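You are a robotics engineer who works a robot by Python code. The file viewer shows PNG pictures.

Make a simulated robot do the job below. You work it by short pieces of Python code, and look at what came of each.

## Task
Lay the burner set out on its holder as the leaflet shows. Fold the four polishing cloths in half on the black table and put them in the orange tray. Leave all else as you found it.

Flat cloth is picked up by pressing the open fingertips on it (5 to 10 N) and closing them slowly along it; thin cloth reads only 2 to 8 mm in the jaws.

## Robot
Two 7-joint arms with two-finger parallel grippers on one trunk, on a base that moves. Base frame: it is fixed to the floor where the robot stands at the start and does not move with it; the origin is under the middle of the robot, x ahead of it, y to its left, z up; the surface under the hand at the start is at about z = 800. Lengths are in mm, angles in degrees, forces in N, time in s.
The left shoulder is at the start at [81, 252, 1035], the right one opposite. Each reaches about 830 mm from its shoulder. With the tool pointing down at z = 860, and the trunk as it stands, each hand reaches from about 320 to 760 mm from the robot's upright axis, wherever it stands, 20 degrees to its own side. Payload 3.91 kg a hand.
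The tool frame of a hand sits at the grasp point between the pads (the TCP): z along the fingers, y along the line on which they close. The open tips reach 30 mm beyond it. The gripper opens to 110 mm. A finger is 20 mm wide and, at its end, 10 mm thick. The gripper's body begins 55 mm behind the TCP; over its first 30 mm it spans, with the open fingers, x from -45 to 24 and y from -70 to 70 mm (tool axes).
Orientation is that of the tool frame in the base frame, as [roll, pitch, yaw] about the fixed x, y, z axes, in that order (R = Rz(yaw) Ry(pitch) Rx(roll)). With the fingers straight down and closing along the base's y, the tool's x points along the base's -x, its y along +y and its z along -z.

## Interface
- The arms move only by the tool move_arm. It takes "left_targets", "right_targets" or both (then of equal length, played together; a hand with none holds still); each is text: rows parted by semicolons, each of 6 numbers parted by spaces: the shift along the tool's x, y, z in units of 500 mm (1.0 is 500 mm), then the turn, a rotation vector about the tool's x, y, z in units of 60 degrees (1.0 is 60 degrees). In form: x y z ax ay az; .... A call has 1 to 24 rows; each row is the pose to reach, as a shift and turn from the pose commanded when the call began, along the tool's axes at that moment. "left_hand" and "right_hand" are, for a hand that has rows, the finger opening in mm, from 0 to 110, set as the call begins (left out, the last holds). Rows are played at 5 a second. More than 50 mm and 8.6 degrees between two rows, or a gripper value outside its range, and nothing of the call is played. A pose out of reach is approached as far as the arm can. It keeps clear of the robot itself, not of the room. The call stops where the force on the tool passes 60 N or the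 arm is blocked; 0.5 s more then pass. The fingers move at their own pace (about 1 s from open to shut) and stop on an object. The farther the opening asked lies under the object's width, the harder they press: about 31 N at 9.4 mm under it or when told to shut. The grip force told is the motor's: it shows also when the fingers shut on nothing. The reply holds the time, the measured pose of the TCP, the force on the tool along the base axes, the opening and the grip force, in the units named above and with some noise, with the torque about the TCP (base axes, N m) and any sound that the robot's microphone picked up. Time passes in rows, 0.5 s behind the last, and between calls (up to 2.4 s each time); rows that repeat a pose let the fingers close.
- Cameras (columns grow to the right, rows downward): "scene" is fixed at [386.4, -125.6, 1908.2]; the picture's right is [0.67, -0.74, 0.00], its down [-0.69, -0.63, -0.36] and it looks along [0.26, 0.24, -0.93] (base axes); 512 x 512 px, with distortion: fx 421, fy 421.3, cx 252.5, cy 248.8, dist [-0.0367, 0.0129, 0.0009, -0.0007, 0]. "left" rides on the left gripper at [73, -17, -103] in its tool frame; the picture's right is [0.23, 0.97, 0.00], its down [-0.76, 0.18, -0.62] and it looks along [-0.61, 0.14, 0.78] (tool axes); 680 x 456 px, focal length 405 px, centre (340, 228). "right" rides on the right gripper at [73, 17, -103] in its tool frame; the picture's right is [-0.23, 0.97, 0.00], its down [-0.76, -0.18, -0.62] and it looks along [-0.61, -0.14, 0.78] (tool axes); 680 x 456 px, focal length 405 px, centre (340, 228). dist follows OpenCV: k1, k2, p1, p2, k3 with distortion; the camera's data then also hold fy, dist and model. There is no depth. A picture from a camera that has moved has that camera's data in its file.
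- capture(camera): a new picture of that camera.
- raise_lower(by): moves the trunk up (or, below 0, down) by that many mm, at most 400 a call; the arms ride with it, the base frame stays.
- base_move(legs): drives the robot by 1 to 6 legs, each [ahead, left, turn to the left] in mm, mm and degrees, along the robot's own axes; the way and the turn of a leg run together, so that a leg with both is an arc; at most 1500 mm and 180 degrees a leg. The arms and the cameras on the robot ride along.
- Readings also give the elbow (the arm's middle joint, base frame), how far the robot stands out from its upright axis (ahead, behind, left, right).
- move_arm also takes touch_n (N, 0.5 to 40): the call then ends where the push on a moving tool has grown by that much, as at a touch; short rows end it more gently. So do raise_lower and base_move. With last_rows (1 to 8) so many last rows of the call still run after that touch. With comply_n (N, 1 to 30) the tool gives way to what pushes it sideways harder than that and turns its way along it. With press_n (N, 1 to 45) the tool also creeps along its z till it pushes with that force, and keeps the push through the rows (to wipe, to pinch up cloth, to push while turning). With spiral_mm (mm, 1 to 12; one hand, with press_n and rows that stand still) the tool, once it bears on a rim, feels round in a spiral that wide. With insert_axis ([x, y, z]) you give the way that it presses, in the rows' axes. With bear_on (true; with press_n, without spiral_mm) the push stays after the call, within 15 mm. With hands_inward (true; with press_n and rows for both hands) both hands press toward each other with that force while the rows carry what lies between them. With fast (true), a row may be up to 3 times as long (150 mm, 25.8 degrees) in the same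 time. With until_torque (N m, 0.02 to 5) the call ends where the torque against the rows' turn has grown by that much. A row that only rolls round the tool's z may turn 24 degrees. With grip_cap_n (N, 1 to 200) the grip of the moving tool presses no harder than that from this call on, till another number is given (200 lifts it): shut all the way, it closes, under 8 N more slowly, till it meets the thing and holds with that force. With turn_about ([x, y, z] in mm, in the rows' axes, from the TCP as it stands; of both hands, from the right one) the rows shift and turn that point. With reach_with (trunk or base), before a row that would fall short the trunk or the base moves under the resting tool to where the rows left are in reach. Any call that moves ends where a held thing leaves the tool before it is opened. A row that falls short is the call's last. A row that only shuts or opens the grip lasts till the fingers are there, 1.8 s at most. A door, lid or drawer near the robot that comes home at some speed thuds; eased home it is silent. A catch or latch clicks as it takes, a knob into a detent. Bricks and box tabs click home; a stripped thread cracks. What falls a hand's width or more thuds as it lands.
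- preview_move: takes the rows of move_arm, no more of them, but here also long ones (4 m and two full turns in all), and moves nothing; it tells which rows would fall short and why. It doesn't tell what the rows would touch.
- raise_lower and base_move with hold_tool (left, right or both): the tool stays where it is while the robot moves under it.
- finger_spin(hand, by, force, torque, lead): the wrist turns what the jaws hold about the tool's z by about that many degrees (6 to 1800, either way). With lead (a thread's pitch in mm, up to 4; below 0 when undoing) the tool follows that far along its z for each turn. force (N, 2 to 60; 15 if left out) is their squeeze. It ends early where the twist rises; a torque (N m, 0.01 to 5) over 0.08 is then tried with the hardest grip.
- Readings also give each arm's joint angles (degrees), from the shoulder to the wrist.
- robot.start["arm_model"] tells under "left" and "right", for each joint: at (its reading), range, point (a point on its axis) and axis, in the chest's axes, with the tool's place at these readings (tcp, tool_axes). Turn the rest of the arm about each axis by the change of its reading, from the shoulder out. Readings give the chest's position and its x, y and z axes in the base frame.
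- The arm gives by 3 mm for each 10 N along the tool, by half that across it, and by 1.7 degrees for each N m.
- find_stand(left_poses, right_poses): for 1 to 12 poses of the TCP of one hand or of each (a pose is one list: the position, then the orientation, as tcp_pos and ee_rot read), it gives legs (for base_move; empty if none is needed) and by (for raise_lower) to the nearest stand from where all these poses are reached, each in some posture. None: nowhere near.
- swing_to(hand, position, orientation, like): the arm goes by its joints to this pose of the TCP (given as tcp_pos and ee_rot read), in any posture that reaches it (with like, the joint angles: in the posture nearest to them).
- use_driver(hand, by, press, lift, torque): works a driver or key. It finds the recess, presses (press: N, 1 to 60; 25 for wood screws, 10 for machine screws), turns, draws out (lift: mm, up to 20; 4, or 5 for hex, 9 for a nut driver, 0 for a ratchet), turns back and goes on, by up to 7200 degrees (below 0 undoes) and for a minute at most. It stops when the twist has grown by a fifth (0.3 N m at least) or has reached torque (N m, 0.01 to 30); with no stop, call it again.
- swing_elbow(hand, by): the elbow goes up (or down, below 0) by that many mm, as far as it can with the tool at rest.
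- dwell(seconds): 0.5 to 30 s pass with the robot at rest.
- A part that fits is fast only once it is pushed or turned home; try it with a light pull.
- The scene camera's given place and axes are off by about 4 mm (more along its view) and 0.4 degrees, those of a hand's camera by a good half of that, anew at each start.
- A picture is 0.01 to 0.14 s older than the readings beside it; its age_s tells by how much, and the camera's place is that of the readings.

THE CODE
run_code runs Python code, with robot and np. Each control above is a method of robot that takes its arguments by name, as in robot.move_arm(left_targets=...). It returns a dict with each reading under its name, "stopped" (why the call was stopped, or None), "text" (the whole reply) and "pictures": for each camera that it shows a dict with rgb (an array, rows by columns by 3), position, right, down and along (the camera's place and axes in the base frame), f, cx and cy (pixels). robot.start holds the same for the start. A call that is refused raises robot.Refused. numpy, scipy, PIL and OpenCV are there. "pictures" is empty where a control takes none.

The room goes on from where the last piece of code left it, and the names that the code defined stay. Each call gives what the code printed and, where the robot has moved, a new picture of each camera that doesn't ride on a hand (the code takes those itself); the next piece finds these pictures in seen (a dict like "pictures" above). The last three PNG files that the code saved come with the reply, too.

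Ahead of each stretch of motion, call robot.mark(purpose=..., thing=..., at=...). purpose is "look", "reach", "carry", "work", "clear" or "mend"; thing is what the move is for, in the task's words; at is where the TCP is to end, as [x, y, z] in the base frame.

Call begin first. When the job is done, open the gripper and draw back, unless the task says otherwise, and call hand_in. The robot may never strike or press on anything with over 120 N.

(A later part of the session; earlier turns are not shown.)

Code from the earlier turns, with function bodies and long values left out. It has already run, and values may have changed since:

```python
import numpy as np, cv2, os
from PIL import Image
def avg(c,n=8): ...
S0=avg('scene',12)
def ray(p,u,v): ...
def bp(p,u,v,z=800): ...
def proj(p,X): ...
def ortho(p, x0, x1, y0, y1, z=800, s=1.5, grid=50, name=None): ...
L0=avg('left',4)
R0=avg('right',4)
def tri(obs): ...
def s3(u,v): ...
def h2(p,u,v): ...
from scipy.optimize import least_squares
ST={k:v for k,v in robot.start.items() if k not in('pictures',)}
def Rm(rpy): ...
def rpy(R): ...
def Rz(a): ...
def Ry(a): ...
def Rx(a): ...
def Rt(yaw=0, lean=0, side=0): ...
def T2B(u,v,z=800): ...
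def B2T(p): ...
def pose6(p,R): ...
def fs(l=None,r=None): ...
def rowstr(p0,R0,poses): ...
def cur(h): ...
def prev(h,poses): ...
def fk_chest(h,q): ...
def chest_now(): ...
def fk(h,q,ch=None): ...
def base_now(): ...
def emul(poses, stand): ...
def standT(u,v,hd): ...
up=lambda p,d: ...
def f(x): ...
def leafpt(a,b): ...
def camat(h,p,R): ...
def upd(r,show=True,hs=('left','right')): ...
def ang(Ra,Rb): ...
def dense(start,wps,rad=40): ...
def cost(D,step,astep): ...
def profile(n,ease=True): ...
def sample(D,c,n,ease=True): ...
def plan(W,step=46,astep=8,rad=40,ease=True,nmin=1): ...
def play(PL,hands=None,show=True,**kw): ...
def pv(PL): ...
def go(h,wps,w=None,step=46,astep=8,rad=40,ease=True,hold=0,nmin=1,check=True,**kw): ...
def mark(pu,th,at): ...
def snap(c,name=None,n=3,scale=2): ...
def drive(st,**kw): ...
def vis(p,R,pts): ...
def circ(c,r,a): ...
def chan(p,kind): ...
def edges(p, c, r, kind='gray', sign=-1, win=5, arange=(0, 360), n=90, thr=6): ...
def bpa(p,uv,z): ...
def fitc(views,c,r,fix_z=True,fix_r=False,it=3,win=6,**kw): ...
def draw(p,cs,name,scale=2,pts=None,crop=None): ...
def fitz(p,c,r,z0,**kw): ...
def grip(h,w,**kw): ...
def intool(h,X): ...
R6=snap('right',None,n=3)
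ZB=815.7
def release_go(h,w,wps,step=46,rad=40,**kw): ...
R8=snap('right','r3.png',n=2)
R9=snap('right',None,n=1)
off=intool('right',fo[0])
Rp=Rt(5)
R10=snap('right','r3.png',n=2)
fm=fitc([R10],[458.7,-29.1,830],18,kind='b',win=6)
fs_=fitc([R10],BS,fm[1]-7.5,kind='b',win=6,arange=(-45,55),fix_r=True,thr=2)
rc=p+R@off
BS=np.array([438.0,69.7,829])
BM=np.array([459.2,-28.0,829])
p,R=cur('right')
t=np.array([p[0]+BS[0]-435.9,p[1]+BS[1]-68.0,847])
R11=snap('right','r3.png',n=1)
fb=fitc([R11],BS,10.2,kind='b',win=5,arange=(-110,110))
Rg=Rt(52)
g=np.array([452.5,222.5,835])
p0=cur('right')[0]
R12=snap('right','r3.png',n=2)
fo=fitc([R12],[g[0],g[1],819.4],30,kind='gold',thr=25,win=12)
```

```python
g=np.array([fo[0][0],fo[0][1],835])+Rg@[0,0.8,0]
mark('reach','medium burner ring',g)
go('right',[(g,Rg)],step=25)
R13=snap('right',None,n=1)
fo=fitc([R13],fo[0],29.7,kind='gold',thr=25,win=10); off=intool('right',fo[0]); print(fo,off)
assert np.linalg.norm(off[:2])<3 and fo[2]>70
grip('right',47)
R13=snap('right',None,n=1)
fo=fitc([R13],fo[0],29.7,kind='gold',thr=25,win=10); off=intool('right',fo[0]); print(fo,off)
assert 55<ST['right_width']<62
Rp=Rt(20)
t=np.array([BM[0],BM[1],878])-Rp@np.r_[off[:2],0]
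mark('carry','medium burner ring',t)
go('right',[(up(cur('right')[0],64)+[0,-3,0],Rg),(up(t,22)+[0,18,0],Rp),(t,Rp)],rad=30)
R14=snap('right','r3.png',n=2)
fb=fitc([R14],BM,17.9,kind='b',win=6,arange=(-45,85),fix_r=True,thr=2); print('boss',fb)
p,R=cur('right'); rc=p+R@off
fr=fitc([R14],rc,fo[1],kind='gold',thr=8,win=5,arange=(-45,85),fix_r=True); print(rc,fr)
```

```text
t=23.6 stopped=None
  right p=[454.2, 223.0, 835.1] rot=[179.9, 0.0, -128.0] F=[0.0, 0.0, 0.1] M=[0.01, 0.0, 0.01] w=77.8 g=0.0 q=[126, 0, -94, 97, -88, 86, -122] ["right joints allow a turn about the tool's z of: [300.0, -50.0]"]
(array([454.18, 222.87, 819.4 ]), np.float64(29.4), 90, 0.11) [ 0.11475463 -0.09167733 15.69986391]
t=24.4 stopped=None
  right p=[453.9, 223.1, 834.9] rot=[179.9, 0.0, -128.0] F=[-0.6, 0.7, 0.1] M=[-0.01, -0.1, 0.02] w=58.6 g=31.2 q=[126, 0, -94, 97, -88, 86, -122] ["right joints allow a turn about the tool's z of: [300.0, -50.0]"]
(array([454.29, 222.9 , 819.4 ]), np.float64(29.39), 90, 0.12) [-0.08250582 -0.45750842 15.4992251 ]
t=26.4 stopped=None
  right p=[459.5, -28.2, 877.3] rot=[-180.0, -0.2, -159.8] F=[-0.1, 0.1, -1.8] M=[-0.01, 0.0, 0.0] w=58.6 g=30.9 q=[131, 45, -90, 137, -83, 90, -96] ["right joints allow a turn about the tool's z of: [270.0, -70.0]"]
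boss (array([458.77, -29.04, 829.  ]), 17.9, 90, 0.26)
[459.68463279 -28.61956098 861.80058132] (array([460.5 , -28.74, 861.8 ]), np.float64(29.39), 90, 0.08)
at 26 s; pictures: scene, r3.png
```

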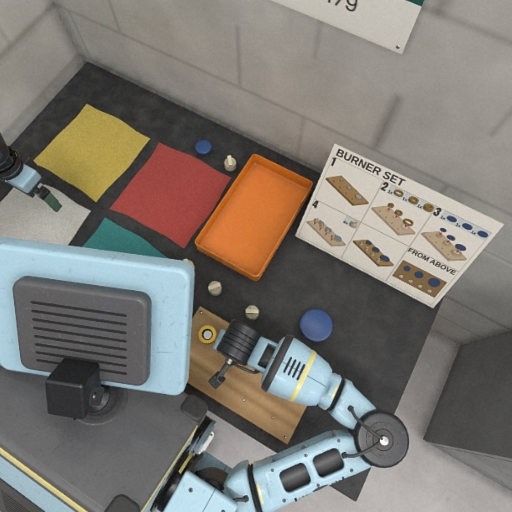

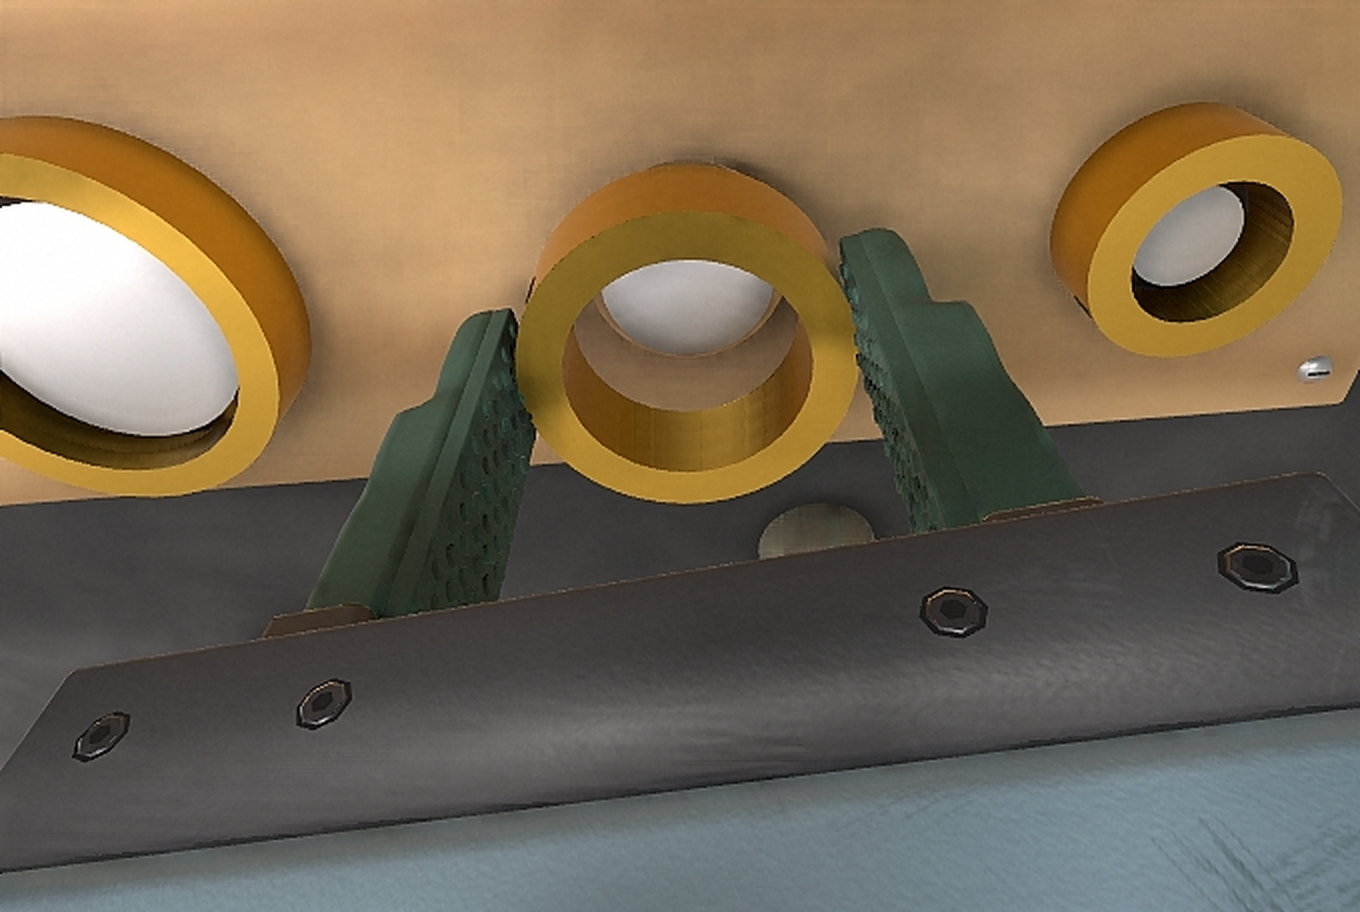

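```python
p,R=cur('right'); t=np.array([p[0]+fb[0][0]-fr[0][0],p[1]+fb[0][1]-fr[0][1],847])
mark('carry','medium burner ring',up(t,4))
go('right',[(up(t,23),Rp),(t,Rp)],step=8,rad=4,touch_n=4,ease=False)
R15=snap('right','r3.png',n=2)
a=R14['rgb'][120:180,510:580]; b=R14['rgb'][115:175,235:305]; c=R11['rgb'][130:190,610:680]
Image.fromarray(np.hstack([a,b,c])).resize((1680,480),Image.LANCZOS).save('c.png')
```

```text
t=28.3 stopped=stopped in row 4 (right hand): the force on the tool changed by as much as was asked; the commanded pose now lies on the row's line, as far along as the tool got
  right p=[458.1, -28.2, 853.4] rot=[179.8, 0.3, -160.3] F=[-0.2, -0.1, -2.1] M=[0.01, -0.02, 0.0] w=58.6 g=30.2 q=[128, 45, -92, 138, -88, 88, -95] ["right joints allow a turn about the tool's z of: [260.0, -70.0]", "stopped in row 4 (right hand): the force on the tool changed by as much as was asked; the commanded pose now lies on the row's line, as far along as the tool got"]
at 28 s; pictures: scene, r3.png, c.png
```

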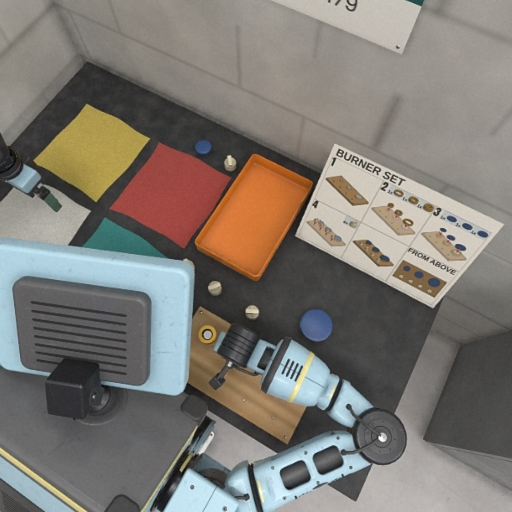

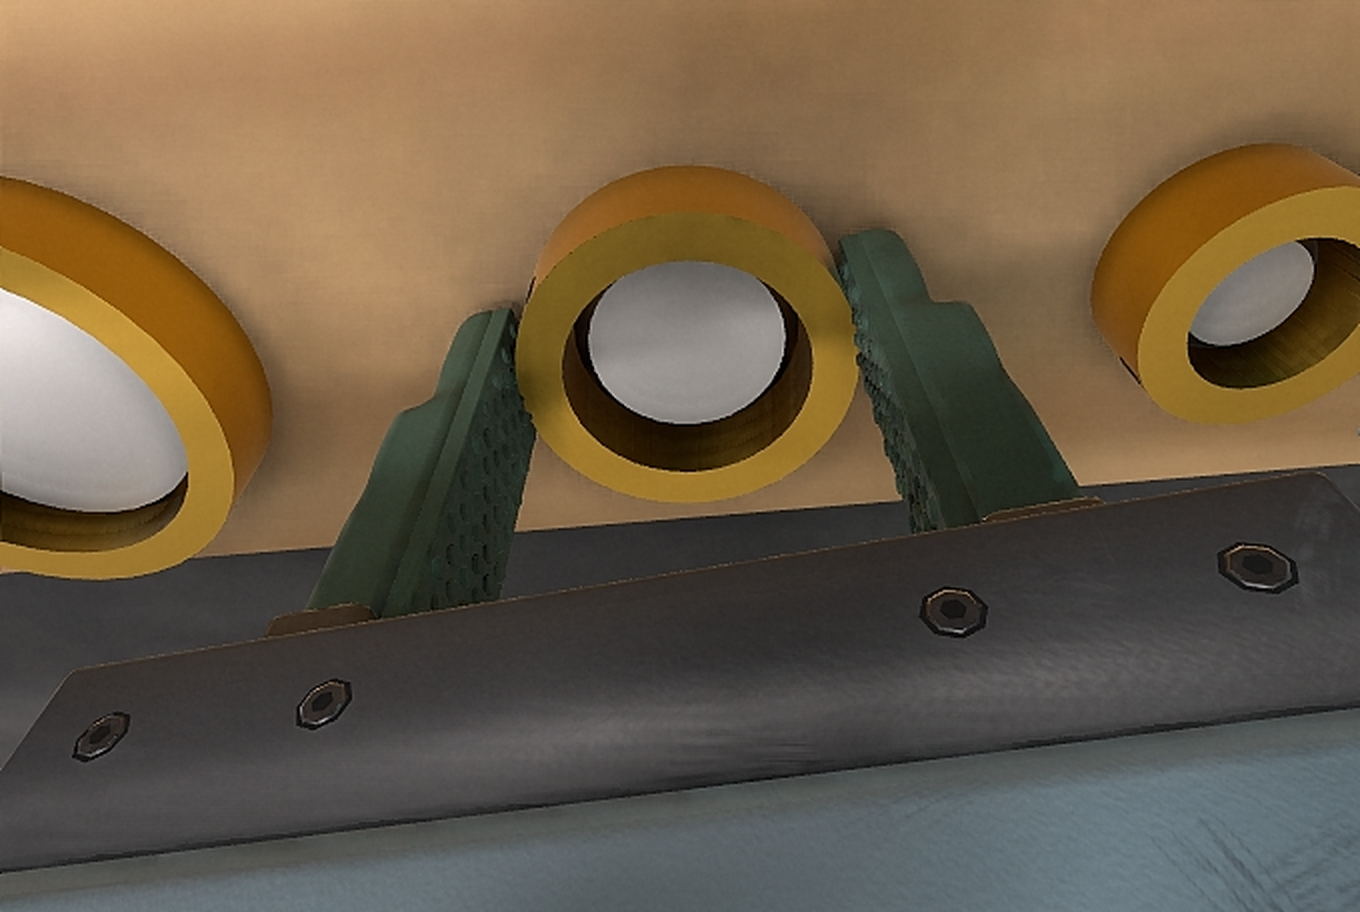

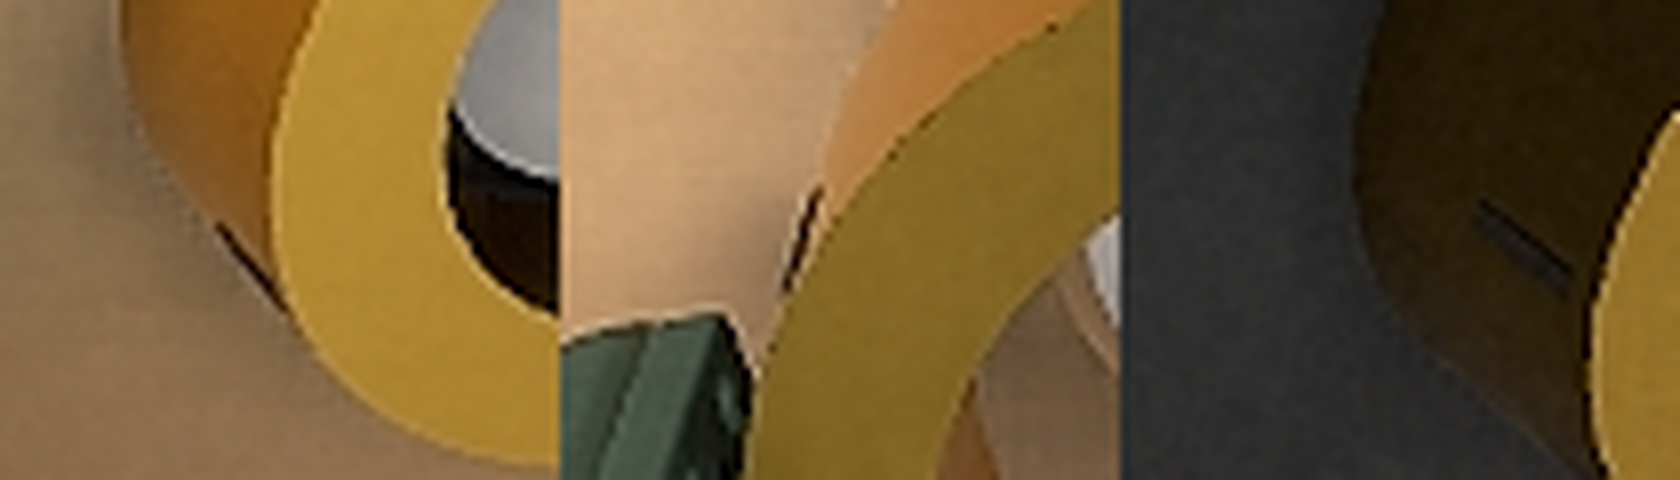

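```python
Rg=Rt(5); g=np.array([646,-121,834.])
p0=cur('right')[0]
mark('reach','large burner cap',up(g,42))
release_go('right',106,[(up(p0,45),Rp),(up(g,58)+[-20,10,0],Rg),(up(g,42),Rg)],rad=28)
R16=snap('right','r3.png',n=2)
for z in (810,813,816):
    print(z,fitc([R16],[646,-121,z],42,kind='blue',win=10,arange=(-75,85),thr=4))
print(fitc([R16,R8,R0],[646,-121,813],42,fix_z=False,kind='blue',win=6,arange=(-70,20),thr=4))
```

```text
t=30.8 stopped=None
  right p=[646.0, -120.3, 876.2] rot=[179.9, 0.0, -174.9] F=[-0.4, -0.2, 0.2] M=[0.03, -0.05, -0.01] w=106.6 g=0.1 q=[129, 54, -90, 104, -86, 92, -122] ["right joints allow a turn about the tool's z of: [290.0, -50.0]"]
810 (array([ 647.44, -120.28,  810.  ]), np.float64(42.36), 90, 0.0)
813 (array([ 646.09, -120.13,  813.  ]), np.float64(41.61), 90, 0.01)
816 (array([ 644.74, -119.97,  816.  ]), np.float64(40.85), 90, 0.01)
(array([ 641.32, -119.13,  822.51]), np.float64(39.87), 206, 0.1)
at 31 s; pictures: scene, r3.png
```

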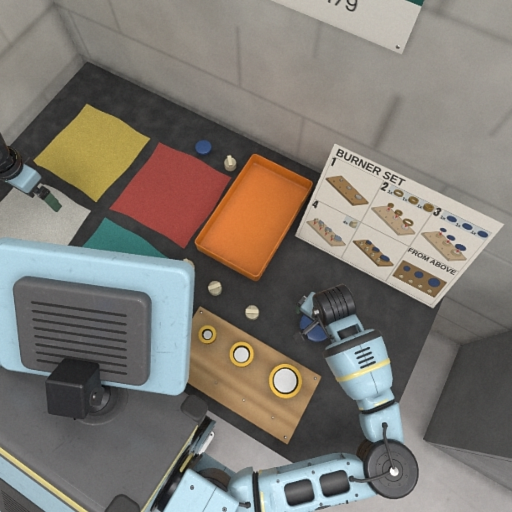

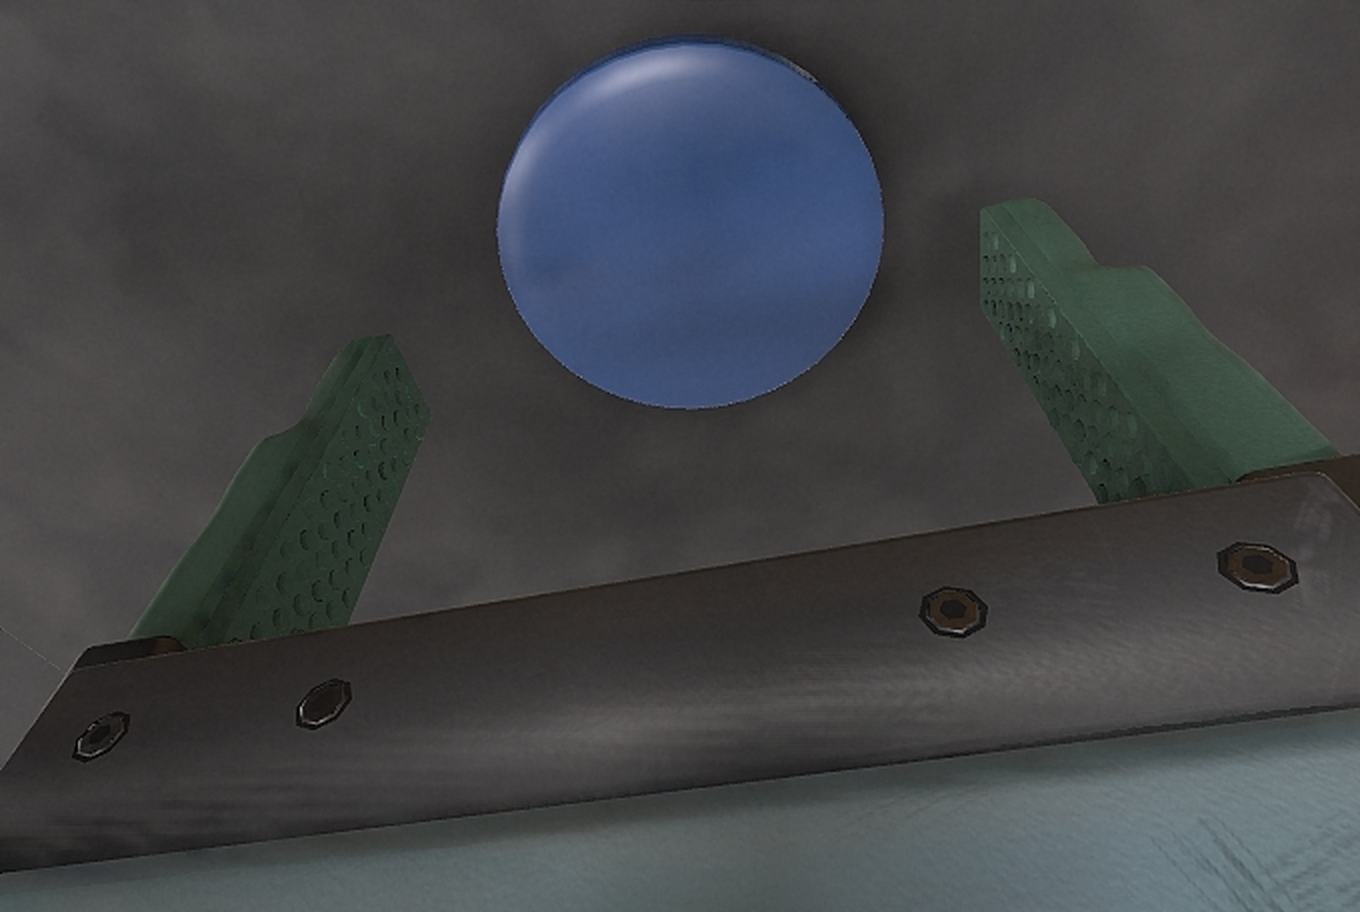

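```python
print('far edges',fitc([R16],[646,-120,813],41.6,kind='blue',win=6,arange=(-75,85),thr=4))
def fit2(items,c,r):
    # items: (picture, kwargs) ; common circle with free z
    c=np.array(c,float)
    for k in range(3):
        RAY=[]
        for p,kw in items:
            e=edges(p,c,r,win=6 if k==0 else 3,**kw)
            if len(e): RAY.append((np.array(p['position']),np.array([ray(p,u,v)[1] for u,v in e])))
        f=lambda x:np.concatenate([np.linalg.norm((o+d*((x[2]-o[2])/d[:,2])[:,None])[:,:2]-x[:2],axis=1)-x[3] for o,d in RAY])
        s=least_squares(f,np.r_[c,r],loss='cauchy',f_scale=.4); c=s.x[:3]; r=s.x[3]
    return c.round(2),round(r,2),len(s.fun),round(float(np.median(abs(s.fun))),2)
ft=fit2([(R16,dict(kind='blue',arange=(-75,85),thr=4)),(R8,dict(kind='blue',arange=(-150,-50),thr=4))],[646,-120,813],41.6); print('top',ft)
print('low edge R16',fitz(R16,ft[0][:2],ft[1],806,kind='blue',arange=(150,220),thr=2))
print('low edge R8',fitz(R8,ft[0][:2],ft[1],806,kind='blue',arange=(80,150),thr=2))
print('low edge R9',fitz(R9,ft[0][:2],ft[1],806,kind='blue',arange=(80,140),thr=2))
draw(R9,[(ft[0],ft[1]),(np.r_[ft[0][:2],806],ft[1]),(np.r_[ft[0][:2],799.5],30)],'d.png',scale=7,crop=(0,220,200,350))
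```

```text
far edges (array([ 646.11, -120.13,  813.  ]), np.float64(41.6), 90, 0.01)
top (array([ 645.85, -119.95,  816.06]), np.float64(40.01), 180, 0.16)
low edge R16 (np.float64(800.18), 90, 0.11)
low edge R8 (np.float64(804.96), 90, 0.22)
low edge R9 (np.float64(805.18), 90, 0.46)
at 31 s; pictures: d.png
```

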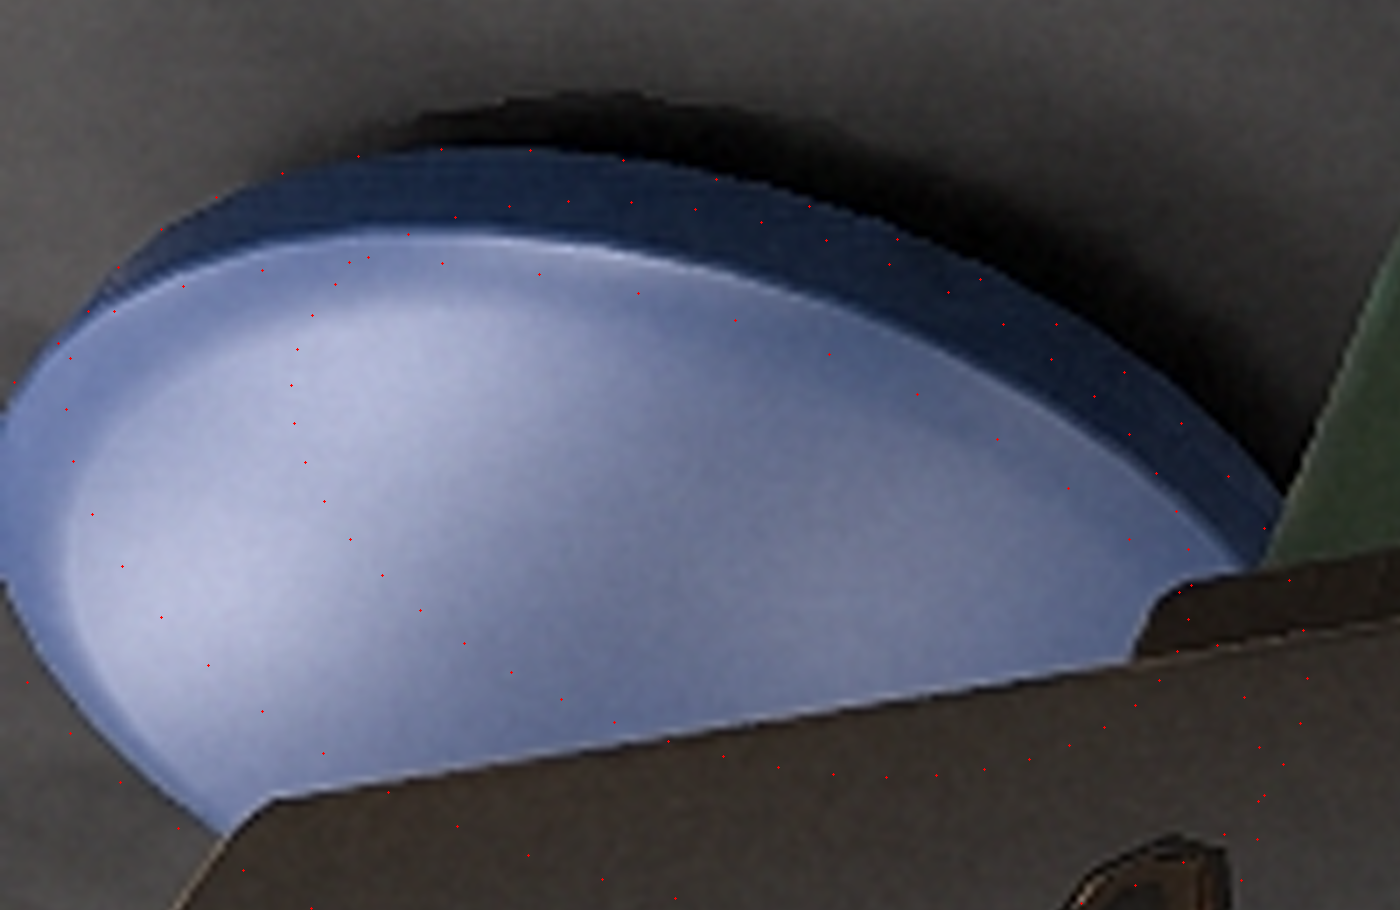

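```python
g=np.array([646.1,-120.1,833.6])+Rg@[0,0.8,0]
mark('reach','large burner cap',g)
go('right',[(g,Rg)],step=25)
R17=snap('right',None,n=1)
fo=fitc([R17],[646.1,-120.1,813],41.6,kind='blue',win=10,arange=(-75,85),thr=4); off=intool('right',fo[0]); print(fo,off)
assert np.linalg.norm(off[:2])<3 and fo[2]>70
grip('right',70)
R17=snap('right','r3.png',n=1)
fo=fitc([R17],fo[0],41.6,kind='blue',win=10,arange=(-75,85),thr=4); off=intool('right',fo[0]); print(fo,off)
print('large ring now',[fitc([p],[484,-150,836],40,kind='b',sign=1,win=8,arange=(20,100),thr=4,fix_r=True) for p in (R14,R15)], fitc([snap('scene',n=6)],[488,-139,836],40,kind='b',sign=1,win=2))
```

```text
t=31.8 stopped=None
  right p=[646.0, -120.4, 833.5] rot=[180.0, 0.1, -174.9] F=[-0.2, 0.1, 0.0] M=[-0.01, -0.03, -0.01] w=106.6 g=0.0 q=[126, 54, -94, 105, -90, 87, -122] ["right joints allow a turn about the tool's z of: [290.0, -50.0]"]
(array([ 646.41, -120.16,  813.  ]), np.float64(41.45), 90, 0.08) [-0.39393158  0.20260319 20.50071876]
t=32.5 stopped=None
  right p=[645.9, -120.2, 833.5] rot=[179.9, 0.1, -174.9] F=[0.0, -0.3, 0.0] M=[0.05, 0.0, 0.0] w=82.5 g=31.0 q=[126, 54, -94, 105, -90, 87, -122] ["right joints allow a turn about the tool's z of: [290.0, -50.0]"]
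(array([ 646.47, -121.32,  813.  ]), np.float64(41.48), 90, 0.07) [-0.43240185 -1.20201457 20.49871922]
large ring now [(array([ 485.57, -151.09,  836.  ]), 40, 89, 0.12), (array([ 486.96, -152.02,  836.  ]), 40, 87, 0.19)] (array([ 487.96, -140.37,  836.  ]), np.float64(44.3), 88, 0.23)
at 33 s; pictures: scene, r3.png
```

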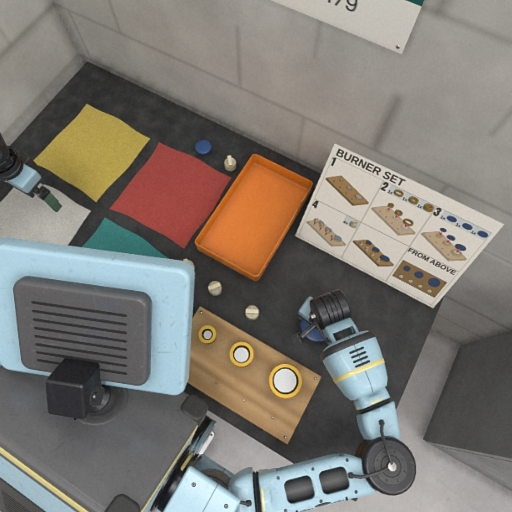

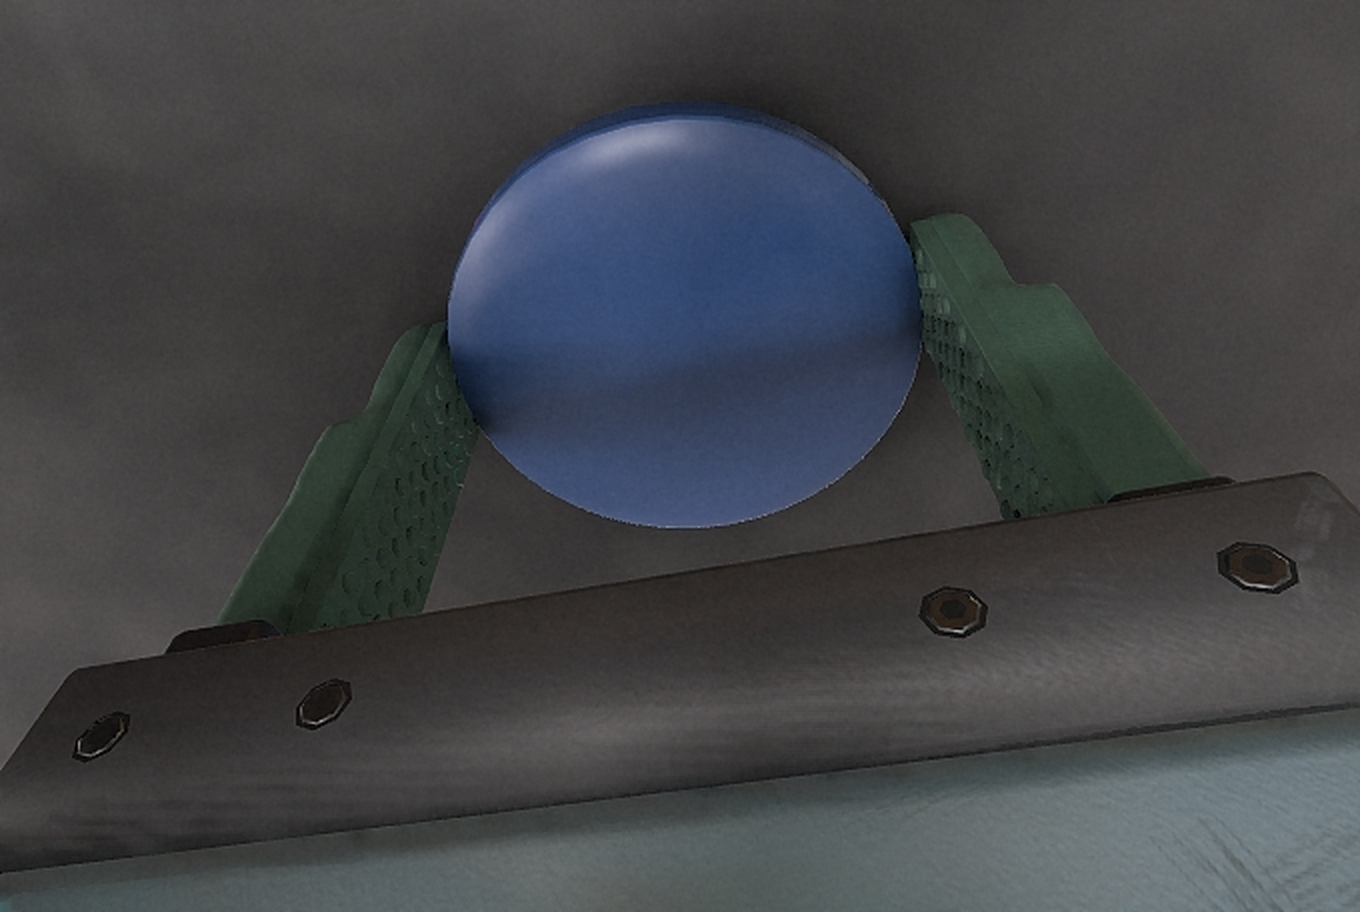

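```python
Rp=Rt(5); RLc=np.array([485.1,-150.3,836.])
t=np.array([RLc[0],RLc[1],892])-Rp@np.r_[off[:2],0]
mark('carry','large burner cap',t)
go('right',[(up(cur('right')[0],66)+[-10,-2,0],Rg),(up(t,12)+[30,5,0],Rp),(t,Rp)],rad=35)
R18=snap('right',None,n=2)
p,R=cur('right'); rc=p+R@off
fr=fitc([R18],rc,41.48,kind='blue',win=6,arange=(-75,85),thr=4,fix_r=True); print(rc,fr)
fb=fitc([R18],[RLc[0],RLc[1],ZB],40,kind='b',sign=1,win=6,arange=(125,245),thr=2,fix_r=True); print('ring foot',fb)
draw(R18,[(fb[0],40),(up(fb[0],20),40),(fr[0],41.5)],'d.png',scale=4,crop=(170,0,510,290))
```

```text
t=34.1 stopped=None
  right p=[484.0, -148.2, 892.2] rot=[-179.8, -0.1, -174.9] F=[-0.1, -0.2, -2.8] M=[0.04, -0.01, 0.0] w=82.5 g=30.8 q=[133, 70, -88, 140, -81, 94, -103] ["right joints allow a turn about the tool's z of: [270.0, -70.0]"]
[ 484.50827382 -149.43326088  871.70487801] (array([ 484.04, -149.5 ,  871.7 ]), 41.48, 90, 0.09)
ring foot (array([ 484.8 , -150.48,  815.7 ]), 40, 89, 0.07)
at 34 s; pictures: scene, d.png
```

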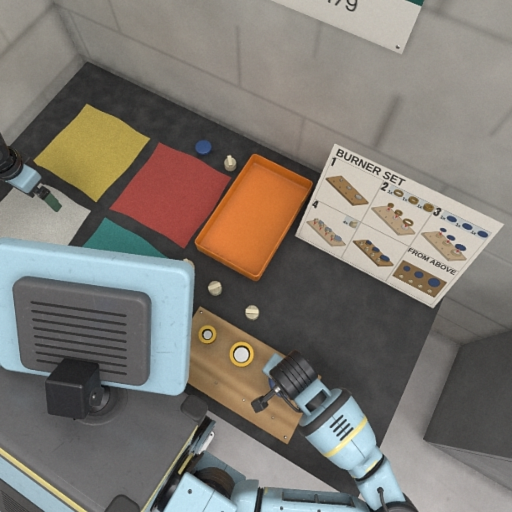

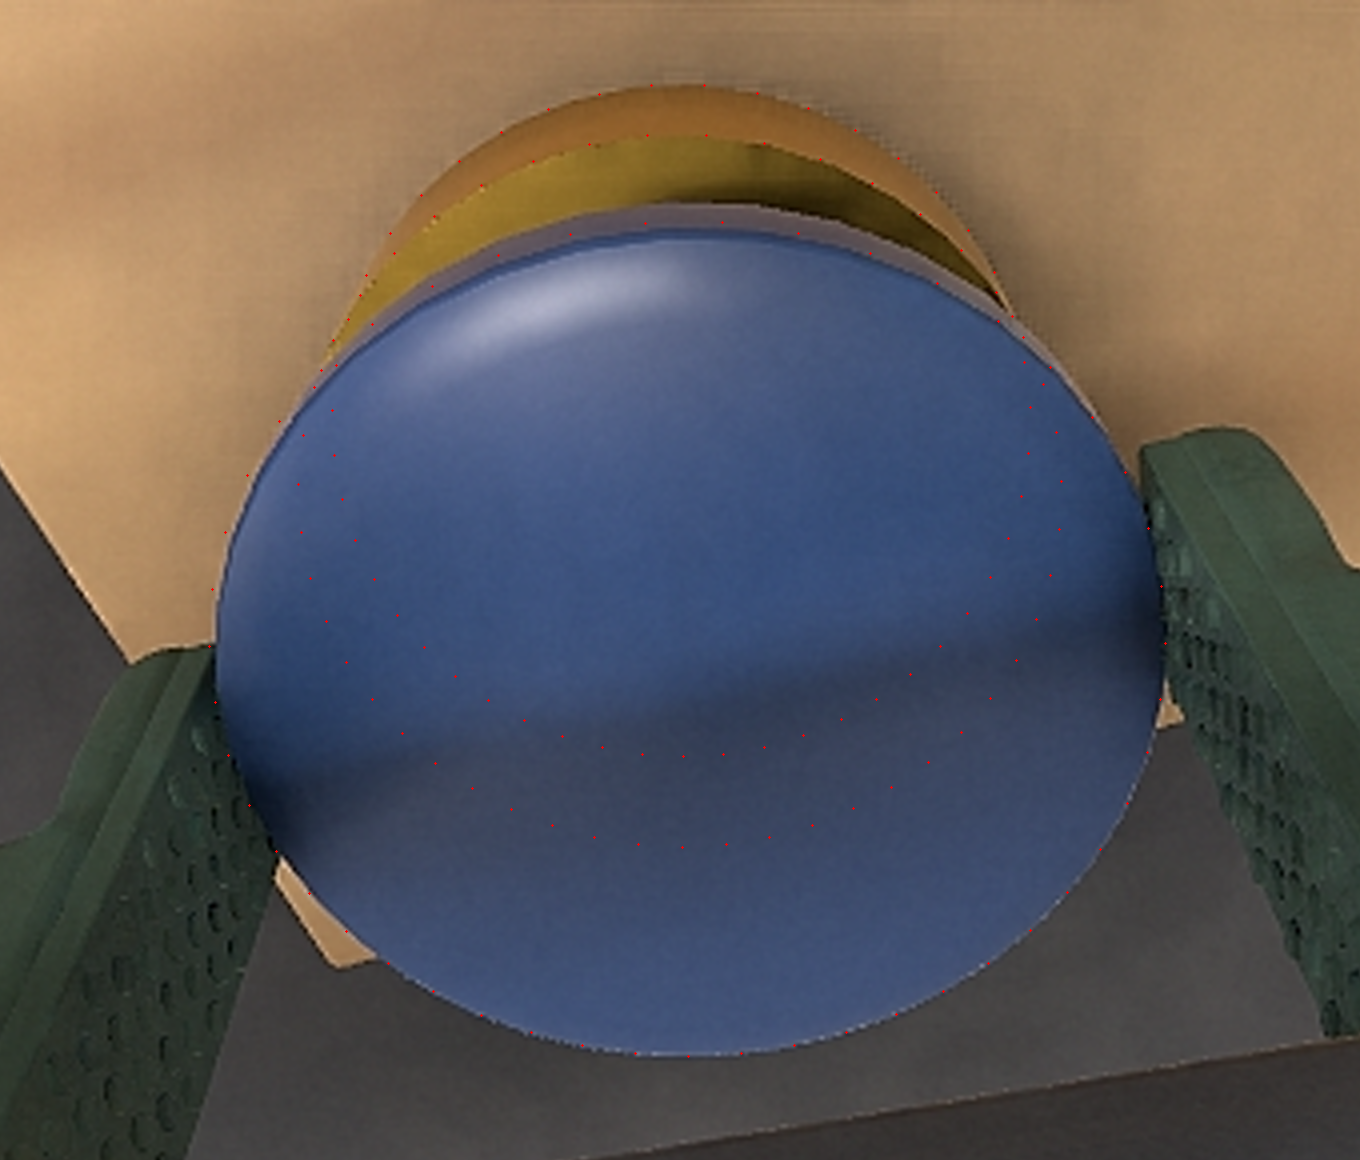

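```python
t=np.array([p[0]+fb[0][0]-fr[0][0],p[1]+fb[0][1]-fr[0][1],858])
mark('carry','large burner cap',up(t,5))
go('right',[(up(t,22),Rp),(t,Rp)],step=7,rad=4,touch_n=5,ease=False)
R19=snap('right',None,n=2)
p,R=cur('right'); rc=p+R@off
fr=fitc([R19],rc,41.48,kind='blue',win=6,arange=(-75,85),thr=4,fix_r=True); print(rc,fr)
draw(R19,[(fb[0],40),(fr[0],41.5)],'d.png',scale=4,crop=(170,0,510,290))
```

```text
t=36.1 stopped=stopped in row 5 (right hand): the force on the tool changed by as much as was asked; the commanded pose now lies on the row's line, as far along as the tool got
  right p=[485.4, -148.9, 864.5] rot=[-179.9, 0.0, -175.2] F=[-0.1, -0.1, -2.6] M=[0.03, -0.01, 0.01] w=82.5 g=30.7 q=[128, 71, -90, 140, -86, 92, -103] ["right joints allow a turn about the tool's z of: [270.0, -60.0]", "stopped in row 5 (right hand): the force on the tool changed by as much as was asked; the commanded pose now lies on the row's line, as far along as the tool got"]
[ 485.93446093 -150.09726618  844.00340991] (array([ 485.73, -150.28,  844.  ]), 41.48, 90, 0.01)
at 36 s; pictures: scene, d.png
```

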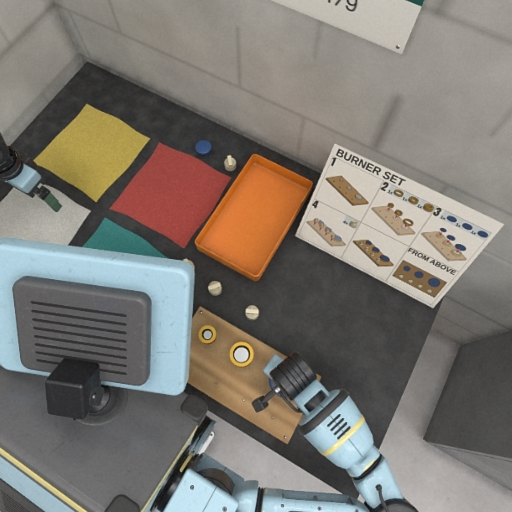

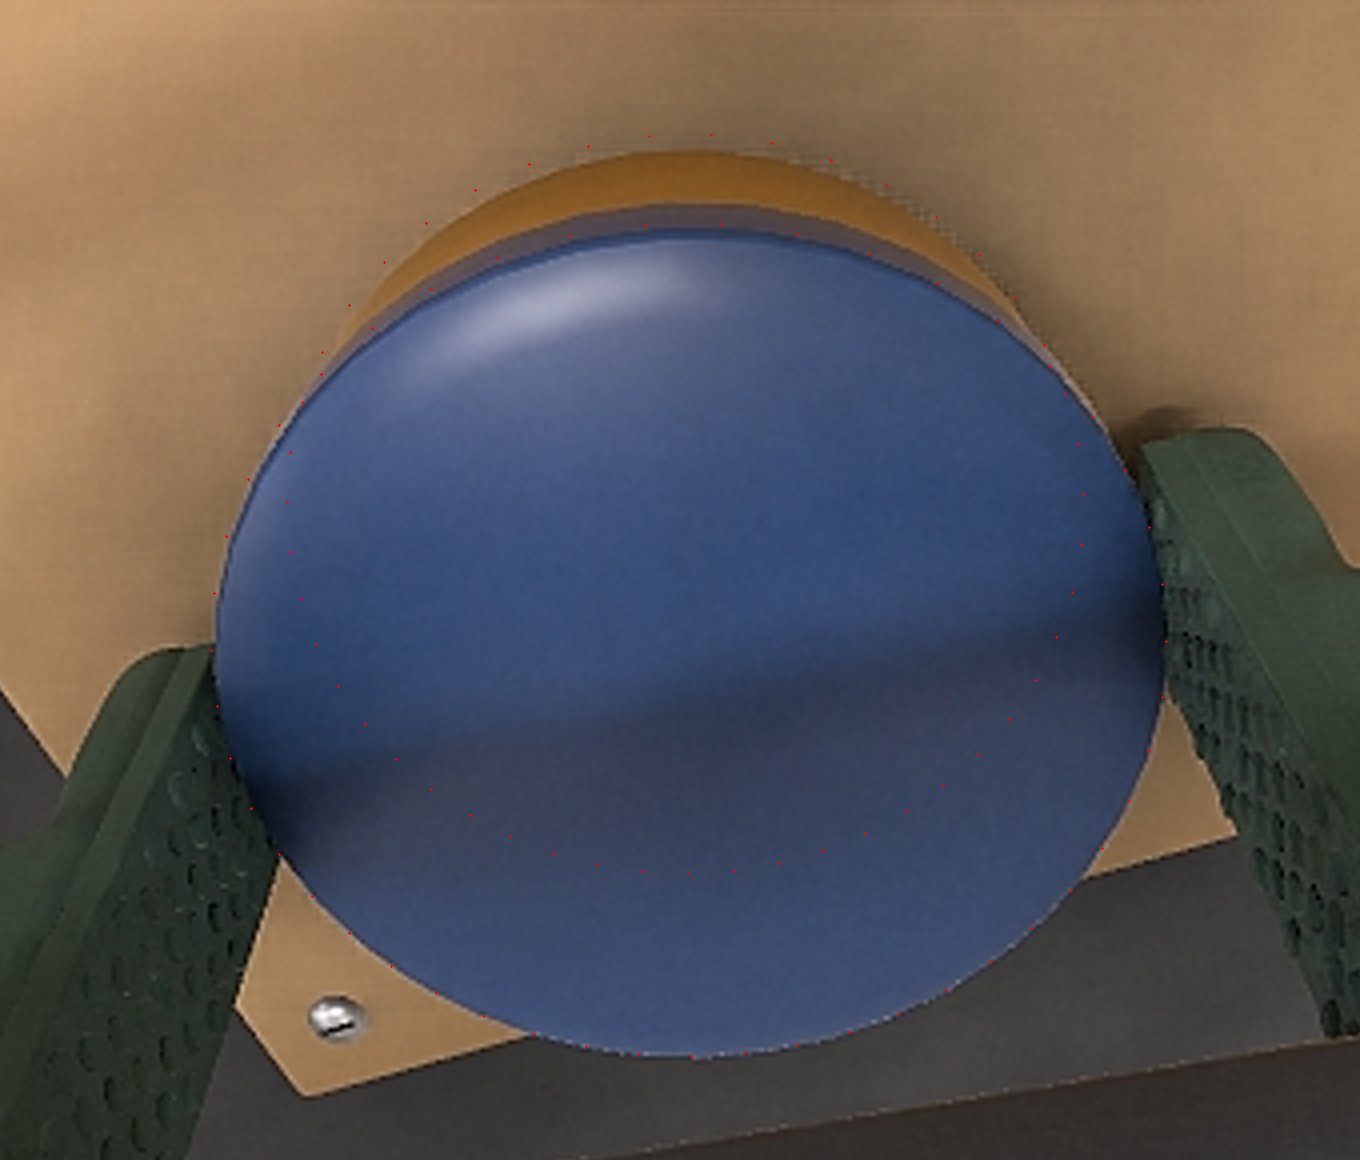

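```python
print(fitc([S0],[355,191,813],31,kind='blue',win=2.5,arange=(-90,110)),fitc([S0],[840,497,813],24,kind='blue',win=2.5))
Rg=Rt(62); g=np.array([354.5,178.5,833.6])
p0=cur('right')[0]
mark('reach','medium burner cap',up(g,45))
release_go('right',98,[(up(p0,40),Rp),(up(g,68)+[12,-25,0],Rg),(up(g,45),Rg)],rad=28)
R20=snap('right','r3.png',n=2)
fo=fitc([R20],[g[0],g[1],813],31,kind='blue',win=12,arange=(-15,140),thr=4); print(fo)
```

```text
(array([356.87, 191.35, 813.  ]), np.float64(32.95), 90, 0.26) (array([839.58, 494.79, 813.  ]), np.float64(25.42), 90, 0.69)
t=39.0 stopped=None
  right p=[354.4, 178.3, 878.3] rot=[-179.9, 0.2, -118.2] F=[-0.4, -0.1, 0.1] M=[0.02, -0.06, 0.0] w=98.6 g=0.1 q=[131, 0, -88, 117, -84, 88, -112] ["right joints allow a turn about the tool's z of: [290.0, -60.0]"]
(array([356.74, 179.71, 813.  ]), np.float64(31.56), 90, 0.0)
at 39 s; pictures: scene, r3.png
```

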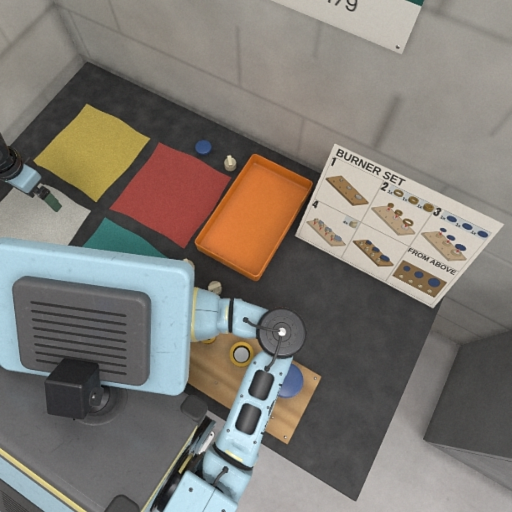

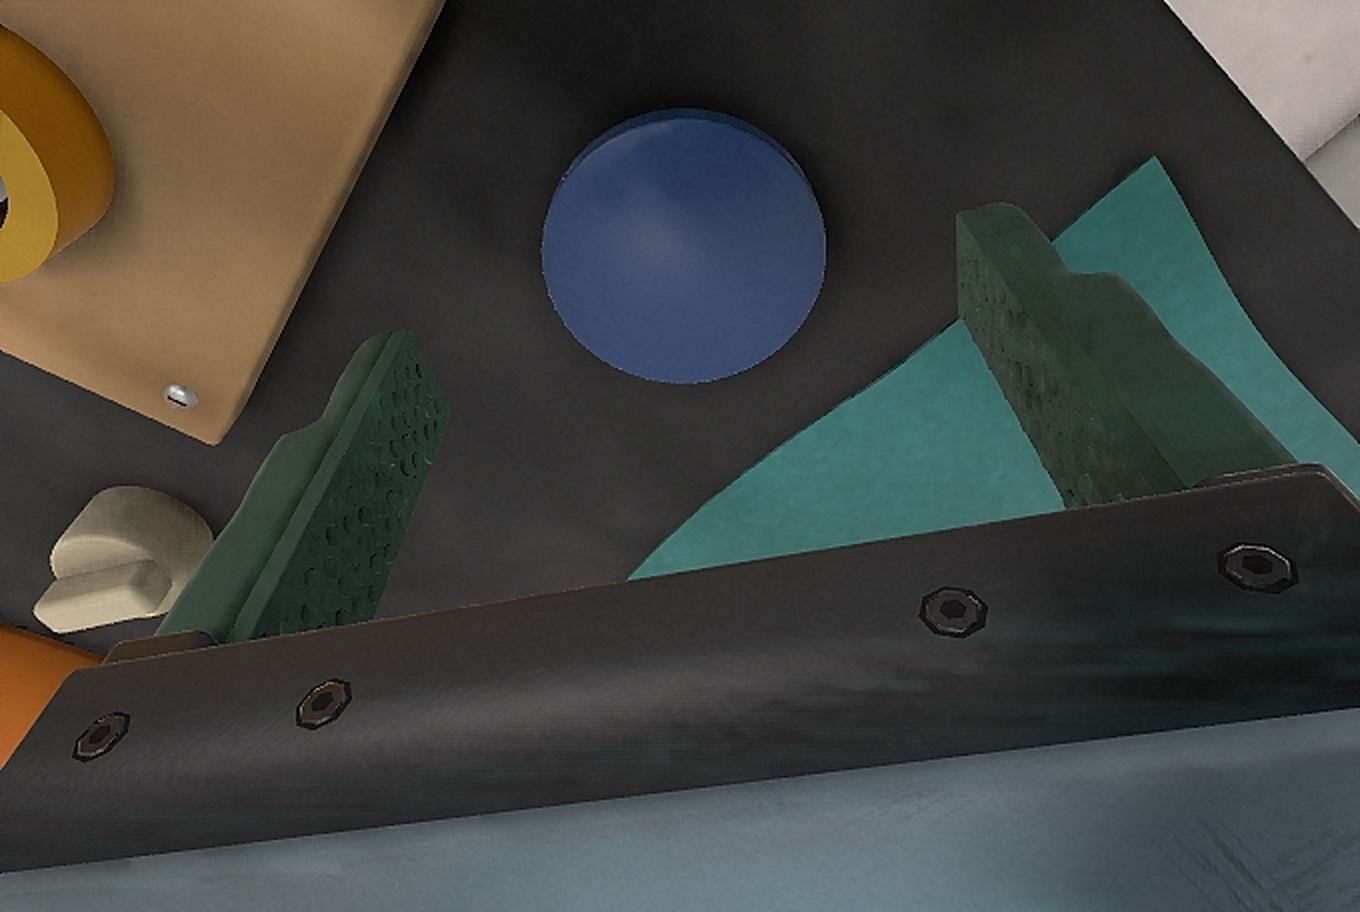

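```python
def yawof(h): return (cur(h)[0]*0+np.degrees(np.arctan2(-cur(h)[1][1,0],-cur(h)[1][0,0])))[0]
def capfit(pic,h,c,r,**kw):
    y=yawof(h); a=y+(8 if h=='left' else -8); return fitc([pic],c,r,kind='blue',arange=(a-75,a+75),thr=4,**kw)
g=np.array([fo[0][0],fo[0][1],833.6])+Rg@[0,1.0,0]
mark('reach','medium burner cap',g)
go('right',[(g,Rg)],w=80,step=20)
R21=snap('right',None,n=1)
fo=capfit(R21,'right',fo[0],31.5,win=10); off=intool('right',fo[0]); print(fo,off)
assert np.linalg.norm(off[:2])<3 and fo[2]>70
grip('right',50)
R21=snap('right',None,n=1)
fo=capfit(R21,'right',fo[0],31.5,win=10); off=intool('right',fo[0]); print(fo,off)
assert 59<ST['right_width']<66
Rp=Rt(20); RMc=np.array([458.9,-28.7,836])
t=np.array([RMc[0],RMc[1],892])-Rp@np.r_[off[:2],0]
mark('carry','medium burner cap',t)
go('right',[(up(cur('right')[0],66)+[2,-4,0],Rg),(up(t,10)+[-12,24,0],Rp),(t,Rp)],rad=28)
R22=snap('right',None,n=2)
p,R=cur('right'); rc=p+R@off
fr=capfit(R22,'right',rc,fo[1],win=6,fix_r=True); print(rc,fr)
fb=fitc([R22],[RMc[0],RMc[1],ZB],29.5,kind='b',sign=1,win=6,arange=(135,255),thr=2,fix_r=True); print('ring foot',fb)
draw(R22,[(fb[0],29.5),(up(fb[0],20),29.5),(fr[0],fr[1])],'d.png',scale=2)
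```

```text
t=40.2 stopped=None
  right p=[356.4, 180.3, 833.8] rot=[-180.0, -0.3, -117.7] F=[-0.1, -0.1, 0.1] M=[0.03, -0.02, -0.01] w=80.6 g=0.1 q=[126, -1, -94, 116, -89, 86, -113] ["right joints allow a turn about the tool's z of: [280.0, -60.0]"]
(array([356.51, 179.96, 813.  ]), np.float64(31.16), 90, 0.09) [ 0.14098973 -0.25543959 20.80102335]
t=40.8 stopped=None
  right p=[356.4, 180.3, 833.9] rot=[-180.0, -0.3, -117.7] F=[0.2, 0.1, 0.4] M=[0.0, -0.01, 0.0] w=62.6 g=31.3 q=[126, -1, -94, 116, -89, 86, -113] ["right joints allow a turn about the tool's z of: [280.0, -60.0]"]
(array([356.37, 180.05, 813.  ]), np.float64(31.22), 90, 0.06) [ 0.1258588 -0.0896487 20.9009455]
t=43.1 stopped=None
  right p=[458.3, -28.7, 891.5] rot=[-180.0, -0.2, -160.3] F=[0.0, 0.1, -1.3] M=[-0.01, 0.0, 0.0] w=62.6 g=31.1 q=[132, 45, -88, 136, -80, 91, -95] ["right joints allow a turn about the tool's z of: [270.0, -70.0]"]
[458.1430408  -28.85142153 870.59962117] (array([459.22, -29.37, 870.6 ]), np.float64(31.22), 88, 0.08)
ring foot (array([459.88, -28.69, 815.7 ]), 29.5, 90, 0.08)
at 43 s; pictures: scene, d.png
```

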